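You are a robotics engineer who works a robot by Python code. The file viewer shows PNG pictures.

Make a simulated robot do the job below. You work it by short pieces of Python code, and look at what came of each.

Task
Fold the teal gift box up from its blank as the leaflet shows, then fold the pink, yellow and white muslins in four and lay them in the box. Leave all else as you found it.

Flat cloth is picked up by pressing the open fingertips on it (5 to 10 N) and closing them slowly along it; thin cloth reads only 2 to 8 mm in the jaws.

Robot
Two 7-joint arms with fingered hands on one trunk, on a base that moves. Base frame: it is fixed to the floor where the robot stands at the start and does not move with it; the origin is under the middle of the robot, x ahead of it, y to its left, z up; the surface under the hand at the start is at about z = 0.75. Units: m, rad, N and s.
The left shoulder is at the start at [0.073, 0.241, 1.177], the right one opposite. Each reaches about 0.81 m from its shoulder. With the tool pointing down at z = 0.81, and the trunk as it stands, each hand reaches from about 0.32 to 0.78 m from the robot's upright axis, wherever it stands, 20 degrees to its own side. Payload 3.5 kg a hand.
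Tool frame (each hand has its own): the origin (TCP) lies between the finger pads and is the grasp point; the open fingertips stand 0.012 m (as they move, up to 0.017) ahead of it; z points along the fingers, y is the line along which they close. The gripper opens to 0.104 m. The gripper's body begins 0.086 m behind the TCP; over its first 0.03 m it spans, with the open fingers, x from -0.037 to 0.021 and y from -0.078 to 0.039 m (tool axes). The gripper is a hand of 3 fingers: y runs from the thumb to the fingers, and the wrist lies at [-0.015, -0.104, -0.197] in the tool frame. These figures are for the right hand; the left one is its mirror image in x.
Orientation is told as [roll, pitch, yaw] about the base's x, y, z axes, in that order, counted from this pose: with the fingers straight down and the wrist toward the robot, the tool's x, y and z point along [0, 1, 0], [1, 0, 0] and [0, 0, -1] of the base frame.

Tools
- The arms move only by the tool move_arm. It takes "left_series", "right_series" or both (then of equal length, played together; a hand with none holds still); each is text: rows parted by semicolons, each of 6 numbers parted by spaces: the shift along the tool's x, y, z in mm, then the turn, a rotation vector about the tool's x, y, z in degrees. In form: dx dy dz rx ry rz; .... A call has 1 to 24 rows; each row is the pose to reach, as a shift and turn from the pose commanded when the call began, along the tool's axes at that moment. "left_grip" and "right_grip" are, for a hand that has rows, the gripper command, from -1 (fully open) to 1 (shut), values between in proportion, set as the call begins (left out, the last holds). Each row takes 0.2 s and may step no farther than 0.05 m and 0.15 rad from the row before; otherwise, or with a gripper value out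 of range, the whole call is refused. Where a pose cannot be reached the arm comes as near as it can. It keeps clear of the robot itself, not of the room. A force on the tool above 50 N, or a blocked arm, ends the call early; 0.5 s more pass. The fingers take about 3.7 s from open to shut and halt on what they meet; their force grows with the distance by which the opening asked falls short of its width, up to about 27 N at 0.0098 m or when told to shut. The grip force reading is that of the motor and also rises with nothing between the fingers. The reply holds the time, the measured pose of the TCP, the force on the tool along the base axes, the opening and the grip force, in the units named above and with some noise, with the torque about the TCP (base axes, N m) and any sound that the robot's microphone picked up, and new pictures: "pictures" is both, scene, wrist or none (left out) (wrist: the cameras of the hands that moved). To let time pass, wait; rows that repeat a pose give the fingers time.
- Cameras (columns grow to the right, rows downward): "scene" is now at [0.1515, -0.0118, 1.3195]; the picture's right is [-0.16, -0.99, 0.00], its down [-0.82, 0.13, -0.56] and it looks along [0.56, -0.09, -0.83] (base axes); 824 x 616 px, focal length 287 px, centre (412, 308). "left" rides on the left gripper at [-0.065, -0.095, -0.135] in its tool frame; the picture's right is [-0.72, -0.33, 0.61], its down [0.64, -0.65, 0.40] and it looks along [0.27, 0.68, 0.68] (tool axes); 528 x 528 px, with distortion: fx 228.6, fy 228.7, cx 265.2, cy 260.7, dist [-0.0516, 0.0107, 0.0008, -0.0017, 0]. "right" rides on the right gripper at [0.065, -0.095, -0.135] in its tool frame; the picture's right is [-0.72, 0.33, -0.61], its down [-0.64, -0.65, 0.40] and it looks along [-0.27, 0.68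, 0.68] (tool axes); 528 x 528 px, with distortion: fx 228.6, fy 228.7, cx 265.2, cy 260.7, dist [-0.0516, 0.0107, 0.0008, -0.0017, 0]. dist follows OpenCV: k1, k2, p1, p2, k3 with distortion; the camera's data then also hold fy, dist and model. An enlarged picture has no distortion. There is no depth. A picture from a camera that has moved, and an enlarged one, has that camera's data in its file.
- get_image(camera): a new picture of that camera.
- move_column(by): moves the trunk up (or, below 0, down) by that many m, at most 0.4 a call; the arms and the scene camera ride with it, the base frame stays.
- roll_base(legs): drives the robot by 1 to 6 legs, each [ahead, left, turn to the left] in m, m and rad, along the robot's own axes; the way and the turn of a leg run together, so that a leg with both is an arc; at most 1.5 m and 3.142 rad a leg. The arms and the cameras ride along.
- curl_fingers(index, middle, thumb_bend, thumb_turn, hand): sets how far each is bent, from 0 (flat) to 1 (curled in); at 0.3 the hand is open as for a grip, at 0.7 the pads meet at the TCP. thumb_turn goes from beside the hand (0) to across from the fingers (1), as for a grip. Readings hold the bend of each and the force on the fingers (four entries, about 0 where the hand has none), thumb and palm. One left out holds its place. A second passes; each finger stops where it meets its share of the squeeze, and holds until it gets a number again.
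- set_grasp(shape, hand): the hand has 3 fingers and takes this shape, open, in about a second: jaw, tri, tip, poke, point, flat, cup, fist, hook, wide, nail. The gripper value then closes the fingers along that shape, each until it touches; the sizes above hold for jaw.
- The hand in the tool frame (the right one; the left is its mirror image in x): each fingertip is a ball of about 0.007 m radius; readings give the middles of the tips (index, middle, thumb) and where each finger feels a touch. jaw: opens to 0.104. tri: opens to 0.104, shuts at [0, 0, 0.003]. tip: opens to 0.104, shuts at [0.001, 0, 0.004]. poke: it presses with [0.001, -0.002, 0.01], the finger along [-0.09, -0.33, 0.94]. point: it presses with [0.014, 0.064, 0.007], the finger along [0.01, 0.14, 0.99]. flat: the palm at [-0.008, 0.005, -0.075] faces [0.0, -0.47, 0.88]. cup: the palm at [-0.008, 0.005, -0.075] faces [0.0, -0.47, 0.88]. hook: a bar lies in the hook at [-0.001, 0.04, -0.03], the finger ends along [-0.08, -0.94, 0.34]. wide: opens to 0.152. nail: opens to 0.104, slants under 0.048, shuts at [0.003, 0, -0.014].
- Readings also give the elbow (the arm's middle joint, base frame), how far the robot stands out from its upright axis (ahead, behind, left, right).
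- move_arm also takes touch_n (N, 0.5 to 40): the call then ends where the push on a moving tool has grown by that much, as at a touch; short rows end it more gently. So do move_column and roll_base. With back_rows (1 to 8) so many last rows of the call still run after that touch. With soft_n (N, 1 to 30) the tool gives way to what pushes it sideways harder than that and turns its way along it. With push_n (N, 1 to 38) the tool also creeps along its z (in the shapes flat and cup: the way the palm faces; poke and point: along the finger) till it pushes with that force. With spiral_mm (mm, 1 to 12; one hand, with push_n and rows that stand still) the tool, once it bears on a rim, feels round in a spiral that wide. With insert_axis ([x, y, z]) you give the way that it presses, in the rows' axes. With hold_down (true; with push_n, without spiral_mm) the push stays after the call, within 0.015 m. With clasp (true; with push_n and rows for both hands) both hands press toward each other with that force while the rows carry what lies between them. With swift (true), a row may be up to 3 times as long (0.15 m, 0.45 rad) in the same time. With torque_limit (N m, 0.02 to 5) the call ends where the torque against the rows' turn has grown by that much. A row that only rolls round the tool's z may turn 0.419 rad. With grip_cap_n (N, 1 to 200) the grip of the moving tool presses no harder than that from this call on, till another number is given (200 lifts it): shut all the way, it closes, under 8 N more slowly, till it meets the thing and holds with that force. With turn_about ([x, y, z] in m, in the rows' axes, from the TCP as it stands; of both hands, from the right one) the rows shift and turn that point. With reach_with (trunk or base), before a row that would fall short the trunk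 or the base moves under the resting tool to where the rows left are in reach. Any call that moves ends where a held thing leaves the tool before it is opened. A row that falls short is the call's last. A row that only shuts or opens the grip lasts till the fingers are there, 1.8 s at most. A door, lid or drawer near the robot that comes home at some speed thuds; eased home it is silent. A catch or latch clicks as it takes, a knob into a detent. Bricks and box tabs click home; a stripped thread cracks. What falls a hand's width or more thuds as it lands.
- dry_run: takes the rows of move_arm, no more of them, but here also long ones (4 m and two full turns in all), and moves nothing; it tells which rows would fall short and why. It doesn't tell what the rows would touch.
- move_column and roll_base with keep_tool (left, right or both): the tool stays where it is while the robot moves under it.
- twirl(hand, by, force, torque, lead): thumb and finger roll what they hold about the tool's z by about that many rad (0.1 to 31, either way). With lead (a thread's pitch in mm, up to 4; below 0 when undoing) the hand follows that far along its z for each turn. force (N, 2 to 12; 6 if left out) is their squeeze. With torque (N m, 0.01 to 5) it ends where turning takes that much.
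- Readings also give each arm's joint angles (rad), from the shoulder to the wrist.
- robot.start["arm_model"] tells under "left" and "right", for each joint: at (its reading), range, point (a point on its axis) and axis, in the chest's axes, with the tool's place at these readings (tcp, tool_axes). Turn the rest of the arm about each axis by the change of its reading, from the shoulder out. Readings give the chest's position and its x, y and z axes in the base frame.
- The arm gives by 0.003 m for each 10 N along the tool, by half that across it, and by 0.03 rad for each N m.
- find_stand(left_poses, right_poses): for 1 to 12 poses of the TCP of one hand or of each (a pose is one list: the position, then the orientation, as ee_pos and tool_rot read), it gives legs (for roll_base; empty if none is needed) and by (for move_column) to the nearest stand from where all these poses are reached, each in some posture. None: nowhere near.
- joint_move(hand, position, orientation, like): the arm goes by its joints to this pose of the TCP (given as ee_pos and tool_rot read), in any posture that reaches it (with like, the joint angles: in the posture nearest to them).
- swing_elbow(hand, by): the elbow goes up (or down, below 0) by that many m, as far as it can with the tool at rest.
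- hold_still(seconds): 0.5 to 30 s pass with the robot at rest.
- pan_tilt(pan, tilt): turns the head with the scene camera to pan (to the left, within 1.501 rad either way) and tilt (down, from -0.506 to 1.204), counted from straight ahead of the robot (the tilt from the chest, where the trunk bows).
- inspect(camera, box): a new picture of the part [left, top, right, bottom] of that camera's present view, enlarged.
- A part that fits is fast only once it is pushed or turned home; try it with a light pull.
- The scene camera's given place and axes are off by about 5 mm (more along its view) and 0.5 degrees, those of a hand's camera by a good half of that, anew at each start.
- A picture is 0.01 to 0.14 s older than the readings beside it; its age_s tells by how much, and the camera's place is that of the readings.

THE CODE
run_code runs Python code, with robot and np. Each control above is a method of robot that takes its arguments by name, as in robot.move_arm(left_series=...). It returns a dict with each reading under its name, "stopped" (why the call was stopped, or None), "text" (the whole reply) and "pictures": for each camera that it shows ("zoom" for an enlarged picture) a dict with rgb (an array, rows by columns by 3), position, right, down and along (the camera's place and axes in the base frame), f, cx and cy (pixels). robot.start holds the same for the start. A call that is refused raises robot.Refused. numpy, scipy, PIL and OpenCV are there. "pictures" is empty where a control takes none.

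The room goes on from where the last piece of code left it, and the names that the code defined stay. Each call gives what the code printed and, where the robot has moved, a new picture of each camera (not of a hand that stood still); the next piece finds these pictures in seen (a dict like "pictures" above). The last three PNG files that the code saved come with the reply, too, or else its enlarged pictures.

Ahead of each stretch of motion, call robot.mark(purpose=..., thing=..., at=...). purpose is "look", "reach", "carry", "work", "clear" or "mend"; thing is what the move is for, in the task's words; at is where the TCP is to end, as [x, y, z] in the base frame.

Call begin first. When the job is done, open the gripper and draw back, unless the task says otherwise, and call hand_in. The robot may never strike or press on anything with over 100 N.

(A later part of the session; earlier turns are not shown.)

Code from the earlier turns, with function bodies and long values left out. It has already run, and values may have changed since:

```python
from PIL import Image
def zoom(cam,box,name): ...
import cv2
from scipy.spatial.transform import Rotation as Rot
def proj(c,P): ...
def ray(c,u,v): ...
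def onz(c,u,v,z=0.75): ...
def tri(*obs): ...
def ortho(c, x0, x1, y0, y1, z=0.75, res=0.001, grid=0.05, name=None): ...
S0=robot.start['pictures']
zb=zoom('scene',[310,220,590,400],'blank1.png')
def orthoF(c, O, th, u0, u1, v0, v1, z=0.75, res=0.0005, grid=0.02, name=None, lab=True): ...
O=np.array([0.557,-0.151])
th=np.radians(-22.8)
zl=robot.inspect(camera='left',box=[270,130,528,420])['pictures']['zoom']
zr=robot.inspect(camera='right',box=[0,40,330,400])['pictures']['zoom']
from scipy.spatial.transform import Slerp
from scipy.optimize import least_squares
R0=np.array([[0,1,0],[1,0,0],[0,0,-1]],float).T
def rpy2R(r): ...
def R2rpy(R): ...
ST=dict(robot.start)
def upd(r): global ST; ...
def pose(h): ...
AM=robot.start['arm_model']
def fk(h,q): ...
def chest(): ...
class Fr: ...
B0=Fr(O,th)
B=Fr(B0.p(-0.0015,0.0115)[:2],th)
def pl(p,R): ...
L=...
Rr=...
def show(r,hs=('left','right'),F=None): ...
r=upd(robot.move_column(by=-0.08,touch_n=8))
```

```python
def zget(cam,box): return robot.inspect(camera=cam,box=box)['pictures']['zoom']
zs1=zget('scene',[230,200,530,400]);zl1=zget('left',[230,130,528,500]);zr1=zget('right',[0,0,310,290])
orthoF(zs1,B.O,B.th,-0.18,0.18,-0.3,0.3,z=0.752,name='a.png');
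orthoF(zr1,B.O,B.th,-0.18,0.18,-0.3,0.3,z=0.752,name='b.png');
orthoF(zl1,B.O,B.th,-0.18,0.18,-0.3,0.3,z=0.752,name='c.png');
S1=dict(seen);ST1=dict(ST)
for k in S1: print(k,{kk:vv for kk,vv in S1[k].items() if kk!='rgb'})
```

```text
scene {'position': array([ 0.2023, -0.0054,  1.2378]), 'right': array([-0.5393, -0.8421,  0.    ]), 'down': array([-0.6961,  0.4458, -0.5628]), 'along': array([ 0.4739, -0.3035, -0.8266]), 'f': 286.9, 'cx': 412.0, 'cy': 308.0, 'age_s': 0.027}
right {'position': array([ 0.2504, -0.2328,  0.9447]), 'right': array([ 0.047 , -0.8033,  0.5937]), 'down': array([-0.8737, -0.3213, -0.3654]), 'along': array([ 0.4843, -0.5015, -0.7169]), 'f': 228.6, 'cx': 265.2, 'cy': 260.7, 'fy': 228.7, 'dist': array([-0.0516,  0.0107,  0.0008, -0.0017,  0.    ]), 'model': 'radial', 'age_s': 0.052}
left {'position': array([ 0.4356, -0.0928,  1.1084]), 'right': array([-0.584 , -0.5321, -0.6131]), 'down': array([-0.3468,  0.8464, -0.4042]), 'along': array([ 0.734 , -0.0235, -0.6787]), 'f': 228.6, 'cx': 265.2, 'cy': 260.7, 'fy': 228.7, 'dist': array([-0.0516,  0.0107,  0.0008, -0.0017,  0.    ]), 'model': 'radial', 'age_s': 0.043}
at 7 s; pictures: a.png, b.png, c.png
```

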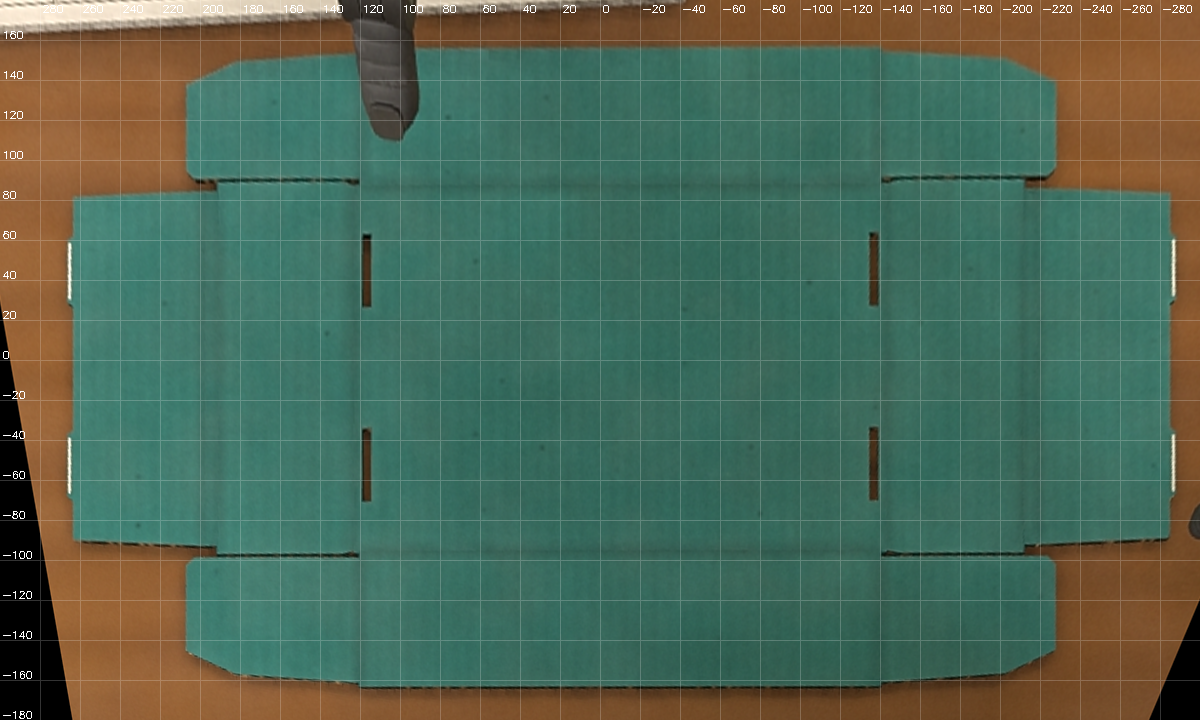

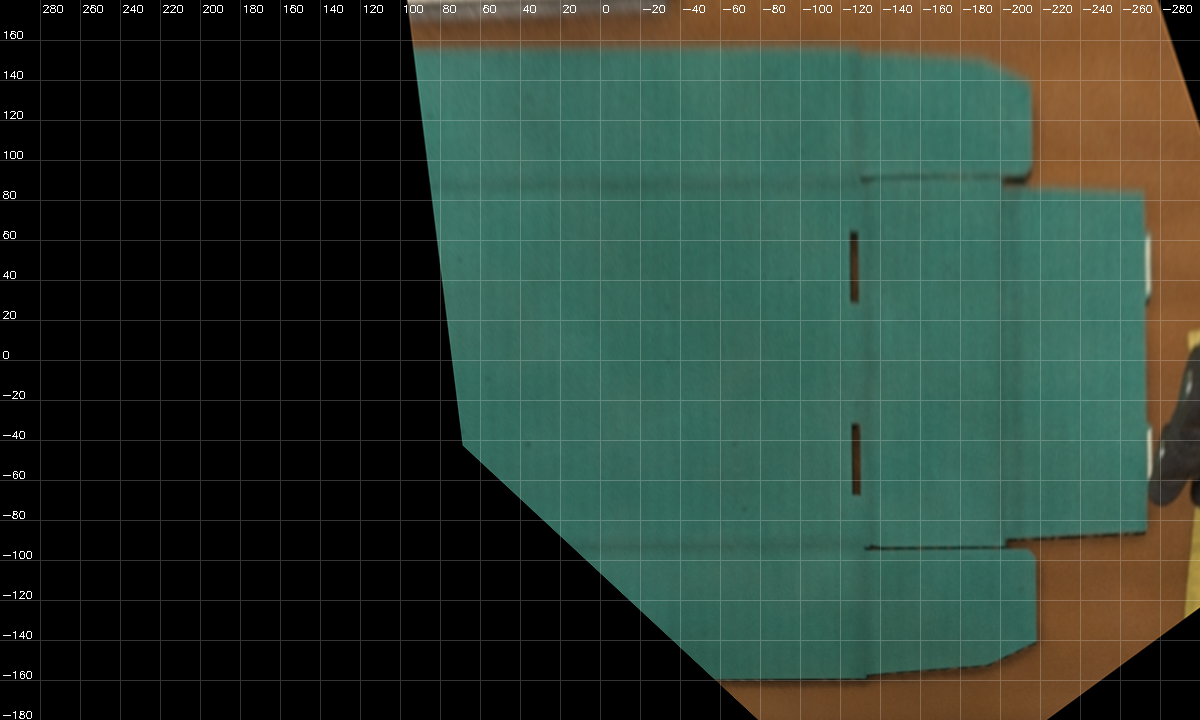

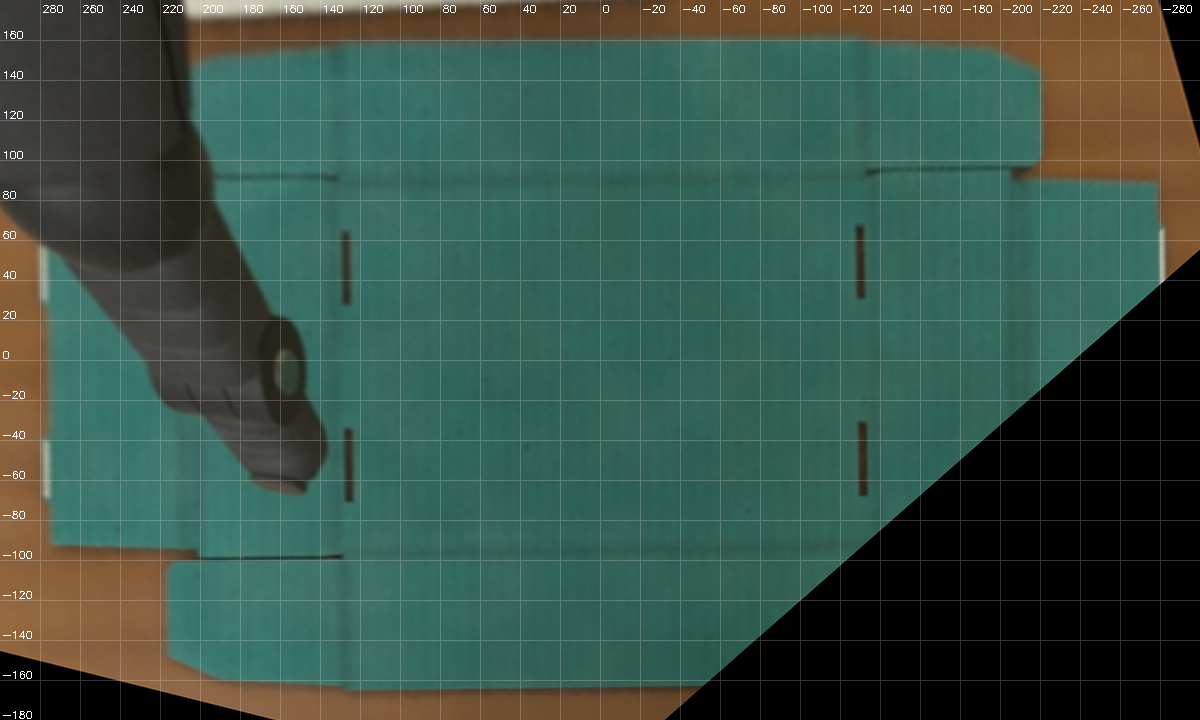

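```python
def pixP(F,z,c,r,u1=0.18,v1=0.3,res=0.0005): 
    p=F.p(u1-r*res,v1-c*res);p[2]=z;return p
def camR(c): return np.stack([c['right'],c['down'],c['along']],1)
views=[('scene',S0['scene'],B0,0.75,{'s++':(345,263),'s-+':(345,458.5),'s+-':(855,261.5),'s--':(854.5,458),'w++':(338,41),'w+-':(863,38.5),'w-+':(339,681),'w--':(861,681),'i++':(50,188),'i-+':(50,533),'i--':(1151,532)}),
('right',S0['right'],B0,0.75,{'s++':(318.5,267.5),'s-+':(321,462),'s+-':(826,265),'s--':(828,458),'w++':(311,47),'w--':(837,678),'i++':(21,193),'i-+':(26,538),'i--':(1121,530)}),
('left',S0['left'],B0,0.75,{'s++':(326,266.5),'s-+':(328.5,464.5),'w++':(316,41),'w+-':(845,35),'w-+':(323,690),'i++':(24,193),'i-+':(30,544)}),
('scene',S1['scene'],B,0.752,{'s++':(367,270.5),'s-+':(366.5,465),'s+-':(874,269),'s--':(874,464),'w+-':(881,46.5),'w-+':(359,686),'w--':(881,686),'i++':(73,197),'i-+':(73,540),'i+-':(1171,193),'i--':(1170,538)}),
('right',S1['right'],B,0.752,{'s+-':(854,267),'s--':(856,459),'w+-':(858,47),'w--':(867,678),'i+-':(1144,193),'i--':(1147,531)}),
('left',S1['left'],B,0.752,{'s++':(346.5,268),'s-+':(349,465.5),'s+-':(860,261.5),'s--':(863,458.5),'w++':(339,42),'w+-':(865,37),'w-+':(344,690),'i-+':(51,545),'i+-':(1158,182)})]
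OBS=[]
for cam,c,F,z,d in views:
    for k,(cc,rr) in d.items():
        P=pixP(F,z,cc,rr);dd=(P-c['position'])@camR(c);OBS.append((cam,c['position'],camR(c),k,dd/np.linalg.norm(dd)))
CI={'scene':0,'right':6,'left':12}
def ba(zprior=None,extra=[]):
    def res(x):
        out=[]
        F=Fr(x[18:20],x[20],x[21]);dims={'s':x[22:24],'w':x[24:26],'i':x[26:28]}
        for cam,pos,R,k,d in OBS+extra:
            e=x[CI[cam]:CI[cam]+6]
            if isinstance(k,str):
                a,b=dims[k[0]];P=F.p(a*(1 if k[1]=='+' else -1),b*(1 if k[2]=='+' else -1),{'s':0,'w':x[28],'i':x[29]}[k[0]])
            else: P=k
            v=P-(pos+R@e[:3]);dw=R@Rot.from_rotvec(e[3:]).as_matrix()@d
            out+=list(np.cross(v,dw)/0.0007)
        for cam,s,a in(('scene',.005,.5),('right',.0025,.3),('left',.0025,.3)):
            e=x[CI[cam]:CI[cam]+6];out+=list(e[:3]/s)+list(e[3:]/np.radians(a))
        out+=[x[28]/0.002,x[29]/0.002]
        if zprior: out.append((x[21]-zprior)/0.0004)
        return np.array(out)
    x0=np.r_[np.zeros(18),B.O[:2],B.th,0.752,0.049,0.127,0.16,0.13,0.086,0.274,0,0]
    s=least_squares(res,x0,x_scale=0.001)
    cov=np.linalg.inv(s.jac.T@s.jac)
    return s.x,np.sqrt(np.diag(cov)),np.sqrt(np.mean(s.fun**2))
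X,sd,rms=ba()
print(rms);print(X[:18].reshape(3,6));print(X[18:],'\n',sd[18:])
def cal(c,cam):
    # corrected copy; for zooms the correction is applied in the parent camera's axes
    par=c.get('parent',c);Rp=camR(par);e=X[CI[cam]:CI[cam]+6]
    Q=Rp@Rot.from_rotvec(e[3:]).as_matrix()@Rp.T
    o=dict(c);o['position']=c['position']+Rp@e[:3]
    for k in('right','down','along'):o[k]=Q@c[k]
    return o
print({k:v for k,v in zs1.items() if k!='rgb'});print({k:v for k,v in zl1.items() if k!='rgb'})
```

```text
0.380664849191095
[[-0.0032 -0.0009  0.0005 -0.0005 -0.011  -0.0066]
 [ 0.0016 -0.     -0.0046 -0.0026  0.001  -0.0034]
 [ 0.0002  0.0019  0.0047  0.0001  0.0016  0.0013]]
[ 0.5582 -0.1393 -0.3878  0.7524  0.0487  0.1268  0.1595  0.1302  0.086   0.2741 -0.0001  0.0002] 
 [0.0016 0.0014 0.0032 0.0023 0.0003 0.0006 0.0008 0.0006 0.0005 0.0013 0.0004 0.0004]
{'position': array([ 0.2023, -0.0054,  1.2378]), 'right': array([-0.5393, -0.8421,  0.    ]), 'down': array([-0.6961,  0.4458, -0.5628]), 'along': array([ 0.4739, -0.3035, -0.8266]), 'f': 787.9, 'cx': 499.9, 'cy': 330.0, 'age_s': 0.027}
{'position': array([ 0.4356, -0.0928,  1.1084]), 'right': array([-0.584 , -0.5321, -0.6131]), 'down': array([-0.3468,  0.8464, -0.4042]), 'along': array([ 0.734 , -0.0235, -0.6787]), 'f': 305.8, 'cx': 145.0, 'cy': 187.1, 'age_s': 0.043}
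at 7 s; pictures: none, as the robot has not moved
```

```python
B=Fr(X[18:20],X[20],0.7504)
CMD={'left':None,'right':None}
def cmdpose(h): return CMD[h] if CMD[h] is not None else pose(h)
def rows_txt(h,poses):
    p0,Rc=cmdpose(h)
    return ';'.join(' '.join('%.2f'%x for x in np.r_[Rc.T@(p-p0)*1000,np.degrees(Rot.from_matrix(Rc.T@R).as_rotvec())]) for p,R in poses)
def dry(left=None,right=None):
    kw={}
    if left: kw['left_series']=rows_txt('left',left)
    if right: kw['right_series']=rows_txt('right',right)
    try: print(robot.dry_run(**kw)['text'])
    except robot.Refused as e: print('refused',e)
def ikq(h,p,R,q0,cp=None,cR=None,w=0.003):
    if cp is None: cp,cR=chest()
    lo,hi=np.array(AM[h]['range']).T
    def res(q):
        pp,RR,_=fk(h,q)
        return np.r_[cp+cR@pp-p,0.2*Rot.from_matrix((cR@RR).T@R).as_rotvec(),w*(q-q0)]
    q0=np.clip(q0,lo+1e-3,hi-1e-3)
    s=least_squares(res,q0,bounds=(lo,hi));pp,RR,pts=fk(h,s.x)
    return s.x,np.linalg.norm(s.fun[:3]),np.linalg.norm(s.fun[3:6])/0.2,cp+pts@cR.T
def ikshow(h,lst):
    q=np.array(ST[h+'_joint angles'])
    for u,v,w,yaw,tilt in lst:
        q,e,er,pts=ikq(h,B.p(u,v,w),B.rot(yaw,tilt),q)
        print(h,(u,v,w,yaw,tilt),'err %.4f %.3f'%(e,er),np.round(q,2),'elb',np.round(B.inv(pts[3]),2),'ext %.3f'%np.linalg.norm(pts[5]-pts[1]))
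print('shoulder',B.inv(chest()[0]+chest()[1]@np.array([0.02,0.2405,0])))
ikshow('left',[(0,0.06,0.012,-90,0),(0,0.06,0.012,-60,0),(0,0.25,0.005,-90,0),(-0.06,0.25,0.005,-90,0),(0,0.13,0.15,-90,0),(0,0.13,0.03,-90,0),(0.11,0.2,0.04,-45,0),(-0.11,0.2,0.04,-45,0)])
ikshow('right',[(-0.145,-0.09,0,0,0),(-0.05,-0.09,0.06,0,0),(0.145,-0.09,0,0,0),(0.145,-0.09,0,0,10),(0,-0.06,0.012,90,0),(0.06,-0.25,0,90,0),(0,-0.13,0.15,90,0)])
dry(left=[(B.p(0,0.06,0.012),B.rot(-90))],right=[(B.p(-0.145,-0.09,0),B.rot(0))])
dry(left=[(B.p(0,0.06,0.012),B.rot(-90))]*2,right=[(B.p(-0.145,-0.09,0.05),B.rot(0)),(B.p(0.145,-0.09,0),B.rot(0))])
```

```text
shoulder [-0.4615  0.2433  0.3461]
left (0, 0.06, 0.012, -90, 0) err 0.0001 0.001 [ 1.08  0.29 -0.75  1.27  1.25 -1.41 -0.95] elb [-0.22  0.3   0.17] ext 0.502
left (0, 0.06, 0.012, -60, 0) err 0.0000 0.000 [ 0.91  0.31 -0.66  1.56  0.88 -1.32 -0.35] elb [-0.26  0.32  0.13] ext 0.452
left (0, 0.25, 0.005, -90, 0) err 0.0001 0.000 [ 0.97  0.55 -0.45  1.21  1.34 -1.62 -1.31] elb [-0.26  0.39  0.17] ext 0.510
left (-0.06, 0.25, 0.005, -90, 0) err 0.0000 0.000 [ 0.76  0.67 -0.37  1.55  1.39 -1.6  -1.17] elb [-0.31  0.42  0.15] ext 0.455
left (0, 0.13, 0.15, -90, 0) err 0.0000 0.000 [ 1.22  0.37 -0.5   1.43  1.33 -1.77 -0.84] elb [-0.21  0.34  0.21] ext 0.477
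left (0, 0.13, 0.03, -90, 0) err 0.0000 0.000 [ 1.02  0.37 -0.55  1.34  1.25 -1.57 -1.03] elb [-0.24  0.33  0.16] ext 0.491
left (0.11, 0.2, 0.04, -45, 0) err 0.0000 0.000 [ 1.11  0.37 -0.46  1.12  0.94 -1.29 -0.54] elb [-0.22  0.34  0.18] ext 0.522
left (-0.11, 0.2, 0.04, -45, 0) err 0.0001 0.000 [ 0.42  0.64 -0.22  2.22  0.89 -1.47 -0.12] elb [-0.38  0.42  0.11] ext 0.311
right (-0.145, -0.09, 0, 0, 0) err 0.0000 0.000 [ 0.31  0.15 -0.66  2.27 -0.22 -1.72  0.59] elb [-0.42 -0.27  0.05] ext 0.298
right (-0.05, -0.09, 0.06, 0, 0) err 0.0000 0.000 [ 0.65  0.04 -0.53  2.03 -0.07 -1.81  0.49] elb [-0.33 -0.24  0.08] ext 0.355
right (0.145, -0.09, 0, 0, 0) err 0.0002 0.001 [ 1.12 -0.09 -0.44  0.89  0.03 -1.14  0.42] elb [-0.22 -0.2   0.18] ext 0.549
right (0.145, -0.09, 0, 0, 10) err 0.0000 0.000 [ 0.97 -0.05 -0.47  1.1  -0.08 -1.05  0.49] elb [-0.25 -0.21  0.14] ext 0.525
right (0, -0.06, 0.012, 90, 0) err 0.0000 0.001 [ 0.99  0.06 -0.4   1.21  0.93 -1.63 -1.1 ] elb [-0.24 -0.25  0.15] ext 0.510
right (0.06, -0.25, 0, 90, 0) err 0.0003 0.001 [ 1.31  0.26 -0.31  0.47  1.03 -1.61 -1.68] elb [-0.2  -0.31  0.23] ext 0.577
right (0, -0.13, 0.15, 90, 0) err 0.0001 0.000 [ 1.18  0.17 -0.28  1.37  1.09 -1.95 -0.94] elb [-0.21 -0.29  0.19] ext 0.486
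every row is in reach
left fingertips at the last pose, as now bent (base frame): [[0.553, -0.135, 0.759], [0.569, -0.142, 0.758], [0.603, -0.029, 0.76]]
right fingertips at the last pose, as now bent (base frame): [[0.446, -0.184, 0.747], [0.441, -0.2, 0.746], [0.336, -0.145, 0.748]]
every row is in reach
left fingertips at the last pose, as now bent (base frame): [[0.553, -0.135, 0.759], [0.569, -0.142, 0.758], [0.603, -0.029, 0.76]]
right fingertips at the last pose, as now bent (base frame): [[0.715, -0.294, 0.746], [0.709, -0.31, 0.745], [0.604, -0.255, 0.747]]
at 7 s; pictures: scene
```

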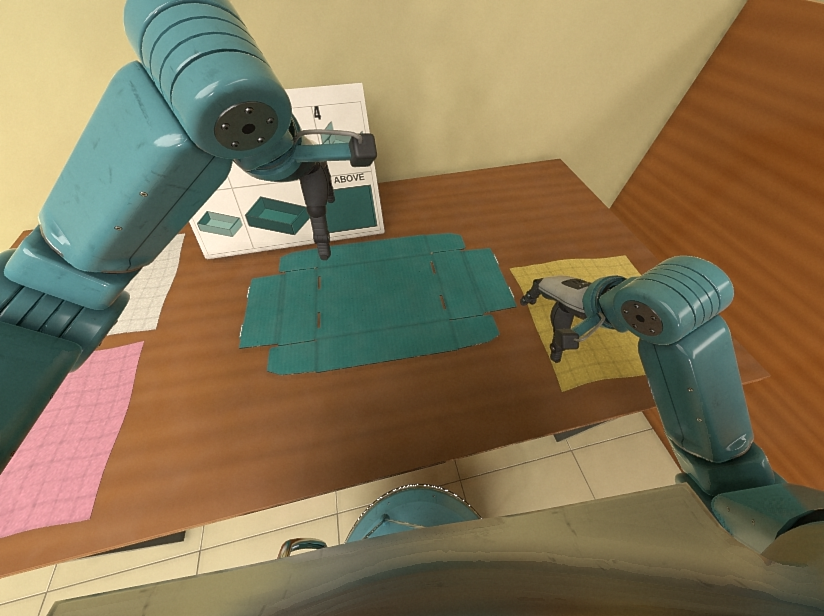

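```python
from scipy.interpolate import CubicSpline, PchipInterpolator
def ang(Ra,Rb): return Rot.from_matrix(Ra.T@Rb).magnitude()
def prof(n,a=0.25):
    t=(np.arange(2000)+.5)/2000;v=np.minimum(1,np.minimum(t,1-t)/a+0.08);s=np.r_[0,np.cumsum(v)];s/=s[-1]
    return np.interp(np.arange(1,n+1)/n,np.linspace(0,1,2001),s)
def path(h,wps,n,start=None,a=0.25):
    W=[start or cmdpose(h)]+list(wps)
    d=np.array([max(np.linalg.norm(W[i+1][0]-W[i][0]),0.3*ang(W[i][1],W[i+1][1]),1e-5) for i in range(len(W)-1)])
    k=np.r_[0,np.cumsum(d)];k/=k[-1]
    P=np.array([w[0] for w in W]);sp=PchipInterpolator(k,P);sl=Slerp(k,Rot.from_matrix([w[1] for w in W]))
    return [(sp(s),sl(min(s,1)).as_matrix()) for s in prof(n,a)]
def okrows(h,rows,vmax,wmax):
    W=[cmdpose(h)]+rows
    return all(np.linalg.norm(W[i+1][0]-W[i][0])<=vmax and ang(W[i][1],W[i+1][1])<=wmax for i in range(len(rows)))
def G(gap): return float(np.clip(1-2*gap/0.104,-1,1))
LOG=[]
def play(left=None,right=None,quiet=False,**kw):
    a=dict(kw)
    if left: a['left_series']=rows_txt('left',left)
    if right: a['right_series']=rows_txt('right',right)
    r=upd(robot.move_arm(**a));LOG.append(r)
    for h,rows in(('left',left),('right',right)):
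        if rows:
            p,R=pose(h)
            good=r['stopped'] is None and not any(k in kw for k in('push_n','soft_n')) and np.linalg.norm(p-rows[-1][0])<0.004 and ang(R,rows[-1][1])<0.04
            CMD[h]=rows[-1] if good else None
    if not quiet: show(r,[h for h,x in(('left',left),('right',right)) if x])
    return r
def plan(left=None,right=None,step=0.042,turn=0.14,nmin=2,a=0.25):
    for n in range(nmin,25):
        l=path('left',left,n,a=a) if left else None;rr=path('right',right,n,a=a) if right else None
        if (not l or okrows('left',l,step,turn)) and (not rr or okrows('right',rr,step,turn)): return l,rr
    raise Exception('too long')
def go(left=None,right=None,step=0.042,turn=0.14,nmin=2,a=0.25,check=False,**kw):
    l,rr=plan(left,right,step,turn,nmin,a)
    if check: print(len(l or rr),'rows');return dry(l,rr)
    return play(l,rr,**kw)
def P(u,v,w,yaw=0,tilt=0,side=0,F=None):
    F=F or B
    return (F.p(u/1000,v/1000,w/1000),F.rot(yaw,tilt,side))
def mark(purpose,thing,p): robot.mark(purpose=purpose,thing=thing,at=[float(x) for x in (p[0] if isinstance(p,tuple) else p)])
mark('reach','blank of the teal gift box',P(-150,-95,30))
r=upd(robot.set_grasp(shape='nail',hand='right'));print(r['right_fingertips'],r['right_bend'])
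Lw=[P(0,65,22,-90)];Rw=[P(-155,-180,60),P(-150,-95,30)]
go(Lw,Rw,check=True)
r=go(Lw,Rw,right_grip=G(0.04))
print(r['right_fingertips'],r['right_bend'],r['right_joint angles'],B.inv(r['right_elbow']),r['chest position'])
```

```text
[[-0.0001, 0.0582, 0.0027], [-0.0096, -0.0025, -0.0429], [0.0, -0.0584, 0.0017]] [0.31, 0.9, 0.3, 0.97]
15 rows
right hand would fall short: row 3, 4, 5, 6, 7 (row 3: joint 4 at its end (1 is at the shoulder); short by 0.012 m and 0.017 rad; another posture of the arm reaches the last pose; with reach_with the robot looks for a place from which the rows are in reach)
left fingertips at the last pose, as now bent (base frame): [[0.555, -0.13, 0.769], [0.571, -0.138, 0.768], [0.605, -0.024, 0.77]]
right fingertips at the last pose, as now bent (base frame): [[0.437, -0.192, 0.777], [0.378, -0.178, 0.823], [0.329, -0.148, 0.778]]
t 9.4 stopped: None
  left uvw [-31.2  60.3 197.7] yaw/tilt/side [-12.2   0.1   0.3] F(uvw) [ 0.   0.  -0.1] gap 0.1038 gf 0.0 ff [0.0, 0.0, 0.0, 0.0, 0.0, 0.0] elb [0.515, 0.245, 1.017]
  right uvw [-161.1 -259.    55.9] yaw/tilt/side [-1.2 -3.3 -0.1] F(uvw) [-0.4 -0.1  0.1] gap 0.0428 gf 3.4 ff [0.0, 0.1, 0.1, 0.0, 0.1, 0.0] elb [0.008, -0.321, 0.828]
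  > right hand out of reach, approached as far as the arm can: row 3 (row 3: joint 4 at its end (1 is at the shoulder); short by 0.012 m and 0.017 rad)
  > left joints allow a turn about the tool's z of: [2.793, -2.443]
  > right joints allow a turn about the tool's z of: [0.0, -4.189]
[[0.0005, 0.0283, -0.0136], [-0.0091, -0.0044, -0.0467], [0.0018, -0.0297, -0.0148]] [0.63, 0.93, 0.41, 1.0] [0.244, 0.48, -0.072, 2.51, 0.37, -1.84, 0.438] [-0.4406 -0.3763  0.0776] [0.1098, 0.0472, 1.1006]
at 9 s; pictures: scene, right, left
```

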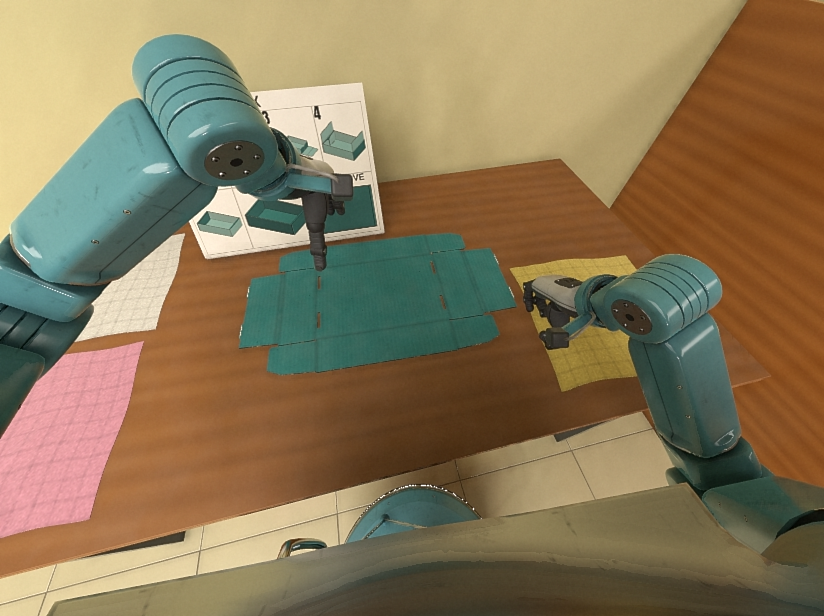

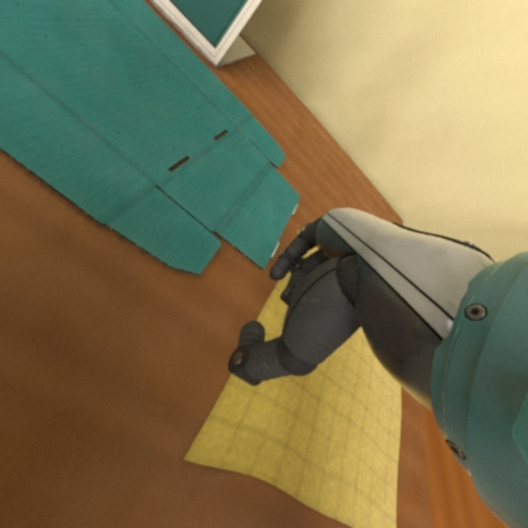

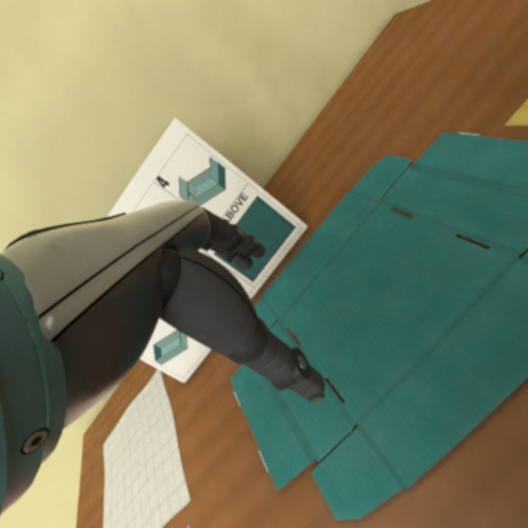

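```python
zoom('right',[215,235,325,400],'a.png')
zoom('scene',[510,270,600,360],'b.png')
Lw=[P(0,65,22,-90)]
for Rw in([P(-150,-95,30)],[P(-135,-180,48),P(-150,-95,30)],[P(-120,-180,48),P(-135,-95,30)]):
    go(Lw,Rw,check=True)
```

```text
13 rows
every row is in reach
left fingertips at the last pose, as now bent (base frame): [[0.555, -0.131, 0.77], [0.57, -0.138, 0.769], [0.604, -0.025, 0.77]]
right fingertips at the last pose, as now bent (base frame): [[0.41, -0.179, 0.795], [0.376, -0.177, 0.827], [0.357, -0.158, 0.795]]
13 rows
every row is in reach
left fingertips at the last pose, as now bent (base frame): [[0.555, -0.131, 0.77], [0.57, -0.138, 0.769], [0.604, -0.025, 0.77]]
right fingertips at the last pose, as now bent (base frame): [[0.41, -0.179, 0.795], [0.376, -0.177, 0.827], [0.357, -0.158, 0.795]]
13 rows
every row is in reach
left fingertips at the last pose, as now bent (base frame): [[0.555, -0.131, 0.77], [0.57, -0.138, 0.769], [0.604, -0.025, 0.77]]
right fingertips at the last pose, as now bent (base frame): [[0.424, -0.185, 0.795], [0.39, -0.182, 0.828], [0.371, -0.164, 0.796]]
at 9 s; pictures: scene, a.png, b.png
```

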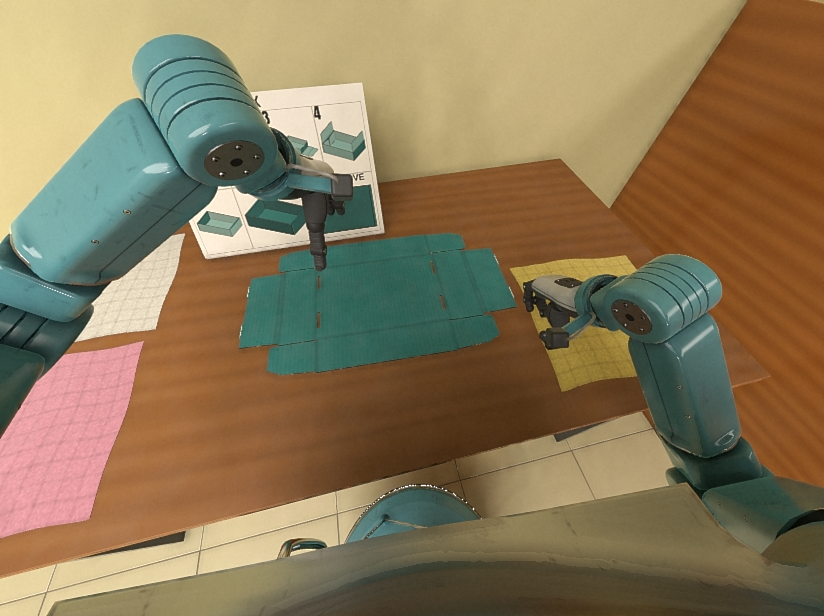

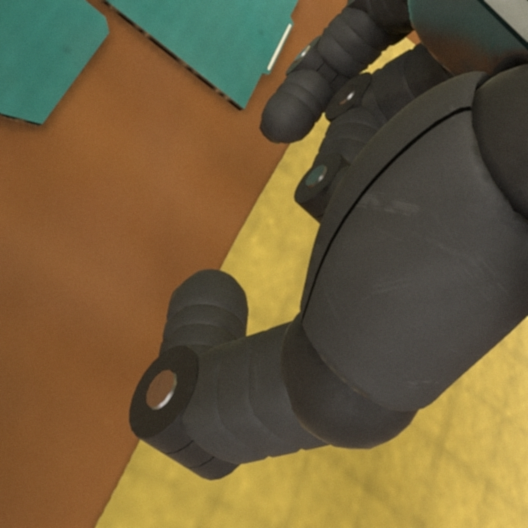

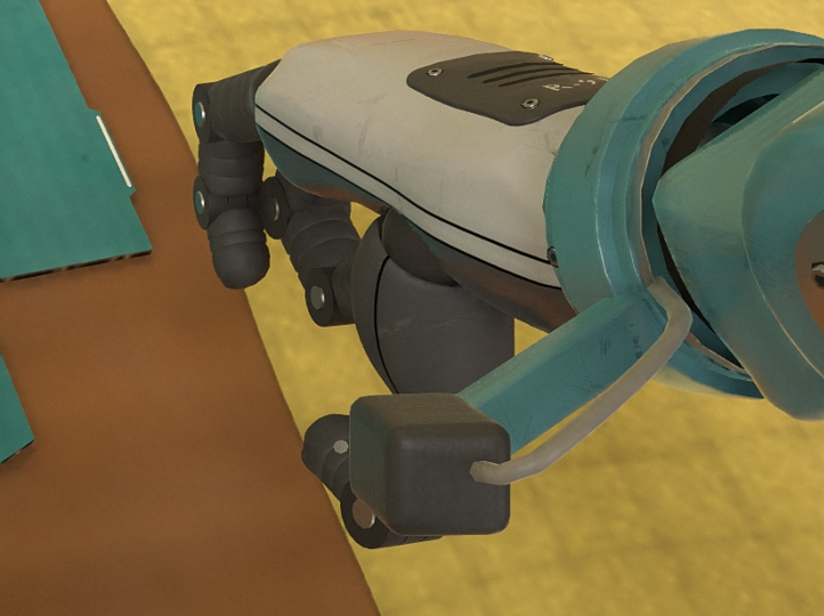

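```python
def drytxt(l,rr):
    kw={}
    if l: kw['left_series']=rows_txt('left',l)
    if rr: kw['right_series']=rows_txt('right',rr)
    return robot.dry_run(**kw)['text']
def go(left=None,right=None,step=0.042,turn=0.14,nmin=2,a=0.25,check=False,**kw):
    l,rr=plan(left,right,step,turn,nmin,a)
    t=drytxt(l,rr)
    if check: print(len(l or rr),'rows',t.split('\n')[0:2]);return
    if 'every row is in reach' not in t: raise Exception(t)
    return play(l,rr,**kw)
def tips(h,F=None):
    F=F or B
    p,R=pose(h);return np.array([F.inv(p+R@np.array(t)) for t in ST[h+'_fingertips']])*1000
r=go([P(0,65,20,-90)],[P(-143,-95,15)])
print(r['right_fingertips'],r['right_bend'],r['right_joint angles'],B.inv(r['right_elbow']),r['chest position'])
print(tips('right'),tips('left'))
```

```text
t 12.5 stopped: None
  left uvw [-0.1 64.  20.6] yaw/tilt/side [-89.8   0.6  -0.2] F(uvw) [0.1 0.3 0.2] gap 0.1038 gf 0.1 ff [0.0, 0.0, 0.1, 0.1, 0.0, 0.0] elb [0.493, 0.252, 0.957]
  right uvw [-143.2  -94.7   15.3] yaw/tilt/side [0.2 0.2 0.2] F(uvw) [-0.2 -0.3  0.1] gap 0.0409 gf 0.1 ff [0.0, 0.0, 0.0, 0.0, 0.1, 0.0] elb [0.081, -0.255, 0.806]
  > left joints allow a turn about the tool's z of: [0.873, -3.491]
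  > right joints allow a turn about the tool's z of: [0.524, -4.538]
[[0.0007, 0.0268, -0.0139], [-0.0091, -0.0044, -0.0467], [0.0005, -0.0274, -0.0149]] [0.64, 0.93, 0.42, 1.0] [0.405, 0.223, -0.709, 2.304, -0.138, -1.792, 0.675] [-0.398  -0.2876  0.0556] [0.1099, 0.0473, 1.1005]
[[-116.4864  -93.978    29.3091]
 [-147.7799 -103.9938   61.9545]
 [-170.6888  -94.3843   30.0917]] [[ -6.0117   5.8146  18.5055]
 [ 10.7861   5.0616  17.2464]
 [ -0.323  122.4355  17.9151]]
at 13 s; pictures: scene, right, left
```

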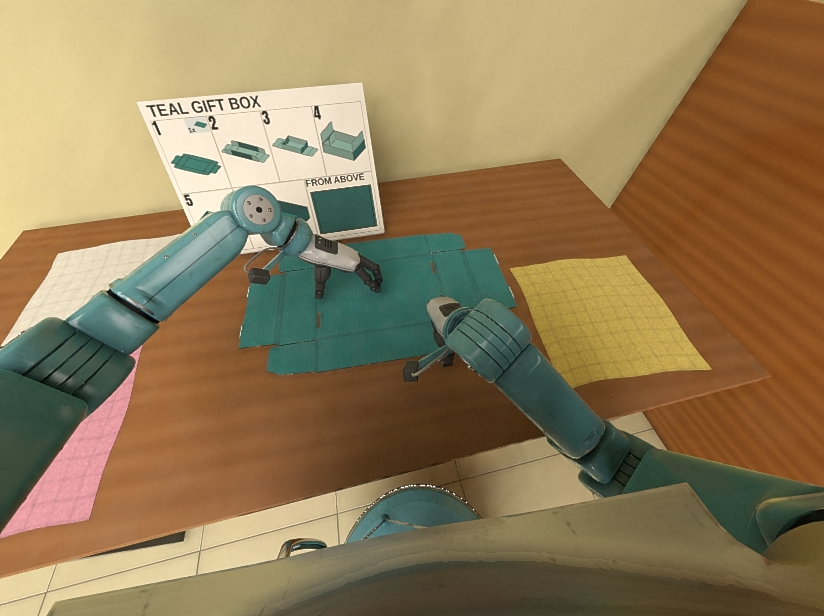

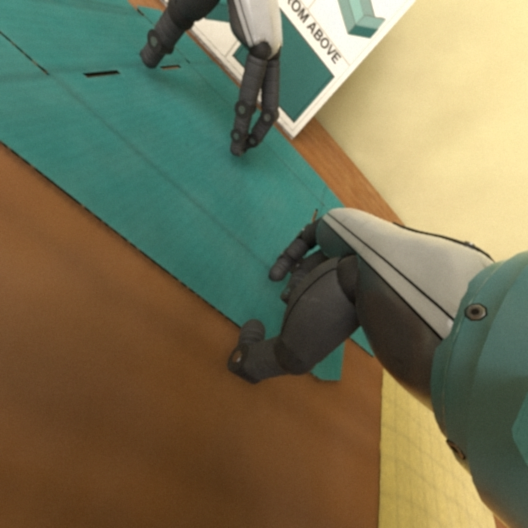

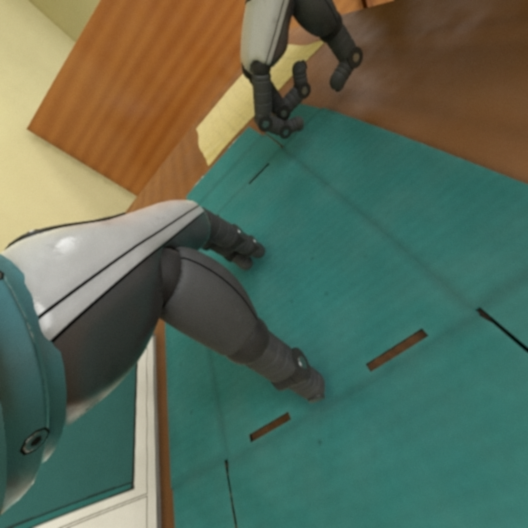

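```python
def plane(c,Oo,ex,ey,x0,x1,y0,y1,res=0.0001,grid=0.01,name=None,marks=()):
    xs=x0+res*np.arange(int((x1-x0)/res));ys=y1-res*np.arange(int((y1-y0)/res))
    Yy,Xx=np.meshgrid(ys,xs,indexing='ij')
    uv=np.nan_to_num(proj(c,Oo+Xx[...,None]*ex+Yy[...,None]*ey).astype(np.float32),nan=-10)
    im=cv2.remap(np.ascontiguousarray(c['rgb']),uv[...,0],uv[...,1],cv2.INTER_CUBIC)
    im=np.clip(255*(im/255.)**0.7,0,255).astype(np.uint8)
    ov=im.copy()
    for g in np.arange(np.ceil(y0/grid)*grid,y1,grid):
        r=int(round((y1-g)/res));cv2.line(ov,(0,r),(im.shape[1],r),(255,255,255),1)
    for g in np.arange(np.ceil(x0/grid)*grid,x1,grid):
        cc=int(round((g-x0)/res));cv2.line(ov,(cc,0),(cc,im.shape[0]),(255,255,255),1)
    im=cv2.addWeighted(im,0.75,ov,0.25,0)
    for g in np.arange(np.ceil(y0/grid)*grid,y1,grid):
        r=int(round((y1-g)/res));cv2.putText(im,'%d'%round(g*1000),(2,r-2),0,0.4,(255,255,255),1)
    for g in np.arange(np.ceil(x0/grid)*grid,x1,grid):
        cc=int(round((g-x0)/res));cv2.putText(im,'%d'%round(g*1000),(cc+2,12),0,0.4,(255,255,255),1)
    for m in marks: cv2.drawMarker(im,(int((m[0]-x0)/res),int((y1-m[1])/res)),(255,0,0),0,12,1)
    if name: Image.fromarray(im).save(name)
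    return im
z=cal(zoom('left',[245,35,375,145],'a.png'),'left')
T=tips('right')/1000
plane(z,B.p(0,-0.094,0),B.R[:,0],B.R[:,2],-0.205,-0.085,0.005,0.085,name='b.png',marks=[(t[0],t[2]) for t in T])
z=cal(zoom('scene',[305,245,395,305],'c.png'),'scene')
print(proj(z,np.array([B.p(*t) for t in tips('left')/1000])))
```

```text
[[652.0986 442.6102]
 [648.6341 388.5445]
 [128.5487 496.1429]]
at 13 s; pictures: a.png, b.png, c.png
```

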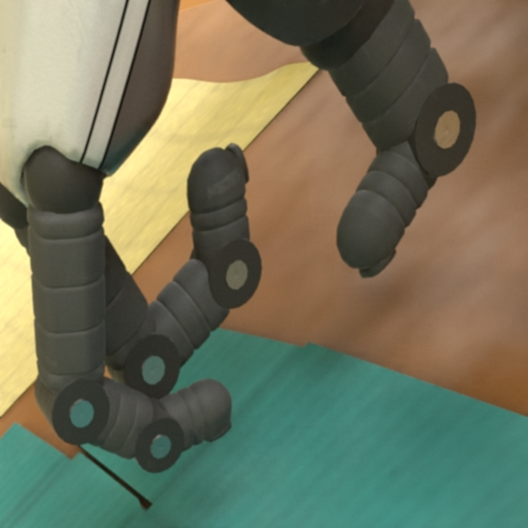

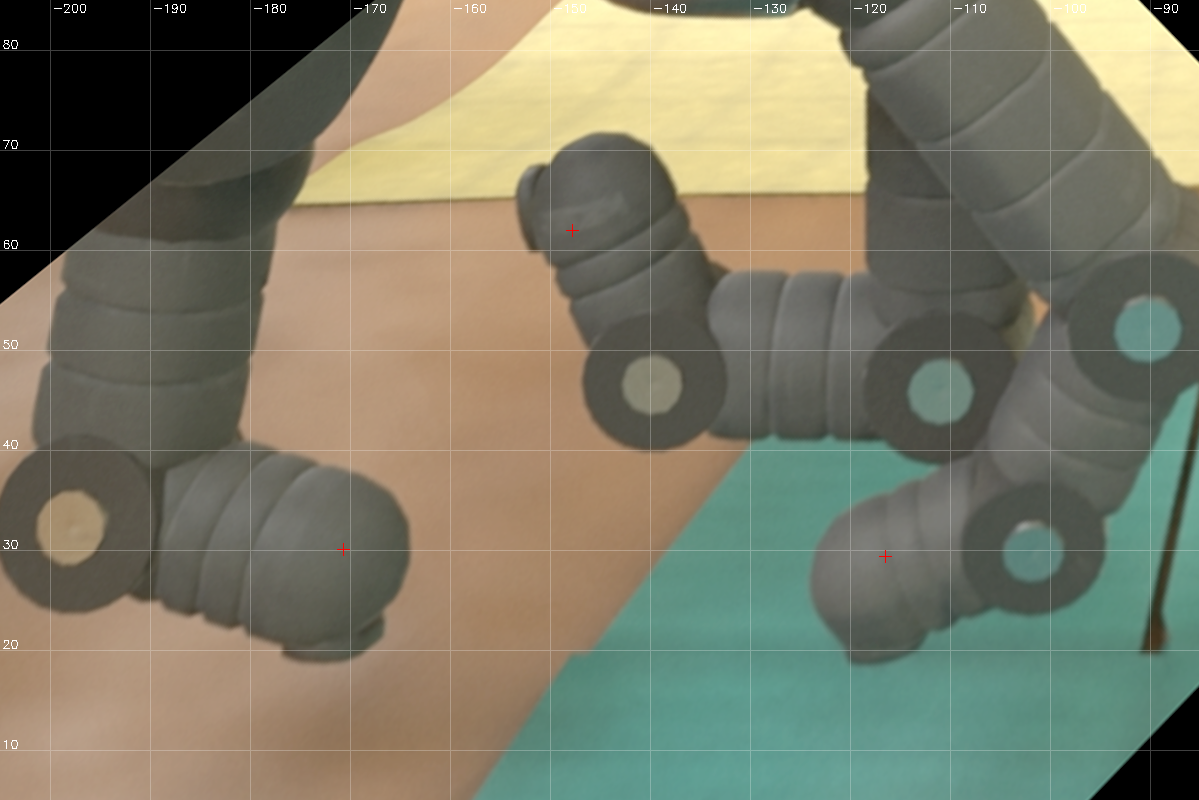

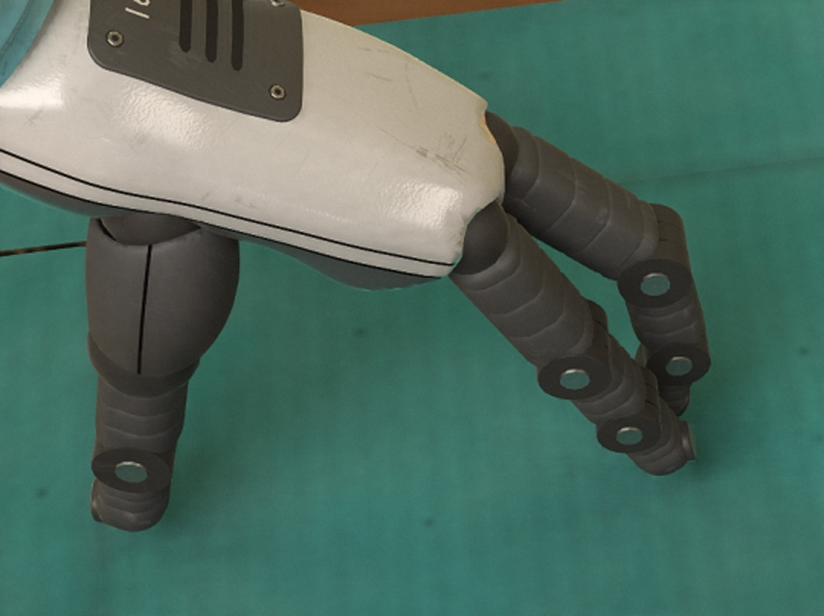

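```python
mark('work','hold down the floor of the teal gift box',P(0,65,12))
rows=[P(0,65,w,-90) for w in(17,14.5,13.5,13.5,13.5)]
r=play(left=rows,push_n=9,hold_down=True)
print(tips('left'))
mark('reach','near long wall of the teal gift box',P(-143,-95,-5))
r=upd(robot.curl_fingers(index=0.93,hand='right'));show(r)
print(r['right_fingertips'],r['right_bend']);print(tips('right'))
z=cal(zget('left',[245,35,375,145]),'left')
T=tips('right')/1000
plane(z,B.p(0,-0.094,0),B.R[:,0],B.R[:,2],-0.205,-0.085,0.005,0.085,name='b.png',marks=[(t[0],t[2]) for t in T]);
```

```text
t 13.8 stopped: None
  left uvw [ 0.3 63.6 12.5] yaw/tilt/side [-89.7   1.4   0.3] F(uvw) [-0.4  2.9 10.1] gap 0.1035 gf 0.1 ff [0.0, 8.9, 0.0, 0.0, 1.0, 0.0] elb [0.49, 0.253, 0.952]
  > left_mean force: [0.7, 2.88, 10.66]
  > left_touch: [-, [0.0094, 0.0607, 0.0108], [-0.0001, -0.0599, 0.0077]]
  > right_mean force: [-0.05, -0.1, 0.15]
  > left joints allow a turn about the tool's z of: [0.873, -2.443]
[[ -5.4967   5.3909  11.1646]
 [ 11.3134   4.6575  10.0681]
 [  0.6462 123.1129   9.1738]]
t 15.1 stopped: None
  left uvw [ 0.1 64.2 12.5] yaw/tilt/side [-89.7   1.4   0.3] F(uvw) [-1.  4. 10.] gap 0.0964 gf 0.0 ff [0.0, 9.6, 0.0, 0.0, 0.6, 0.0] elb [0.49, 0.254, 0.952]
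  right uvw [-143.7  -94.6   15.7] yaw/tilt/side [0.2 0.2 0.2] F(uvw) [ 0.  -0.1  0.1] gap 0.0158 gf 0.0 ff [0.0, 0.0, 0.0, 0.1, 0.0, 0.0] elb [0.081, -0.255, 0.806]
  > left_mean force: [0.58, 3.23, 9.44]
  > left_touch: [-, [0.0093, 0.0621, 0.0108], [-0.0001, -0.0591, 0.0082]]
  > right_mean force: [-0.08, -0.09, 0.17]
[[0.0056, -0.0067, -0.0374], [-0.0091, -0.0044, -0.0467], [0.0005, -0.0274, -0.0149]] [0.88, 0.93, 0.42, 1.0]
[[-150.5818  -89.1481   53.0895]
 [-148.2636 -103.8673   62.3545]
 [-171.1726  -94.2578   30.4917]]
at 15 s; pictures: scene, right, left, b.png
```

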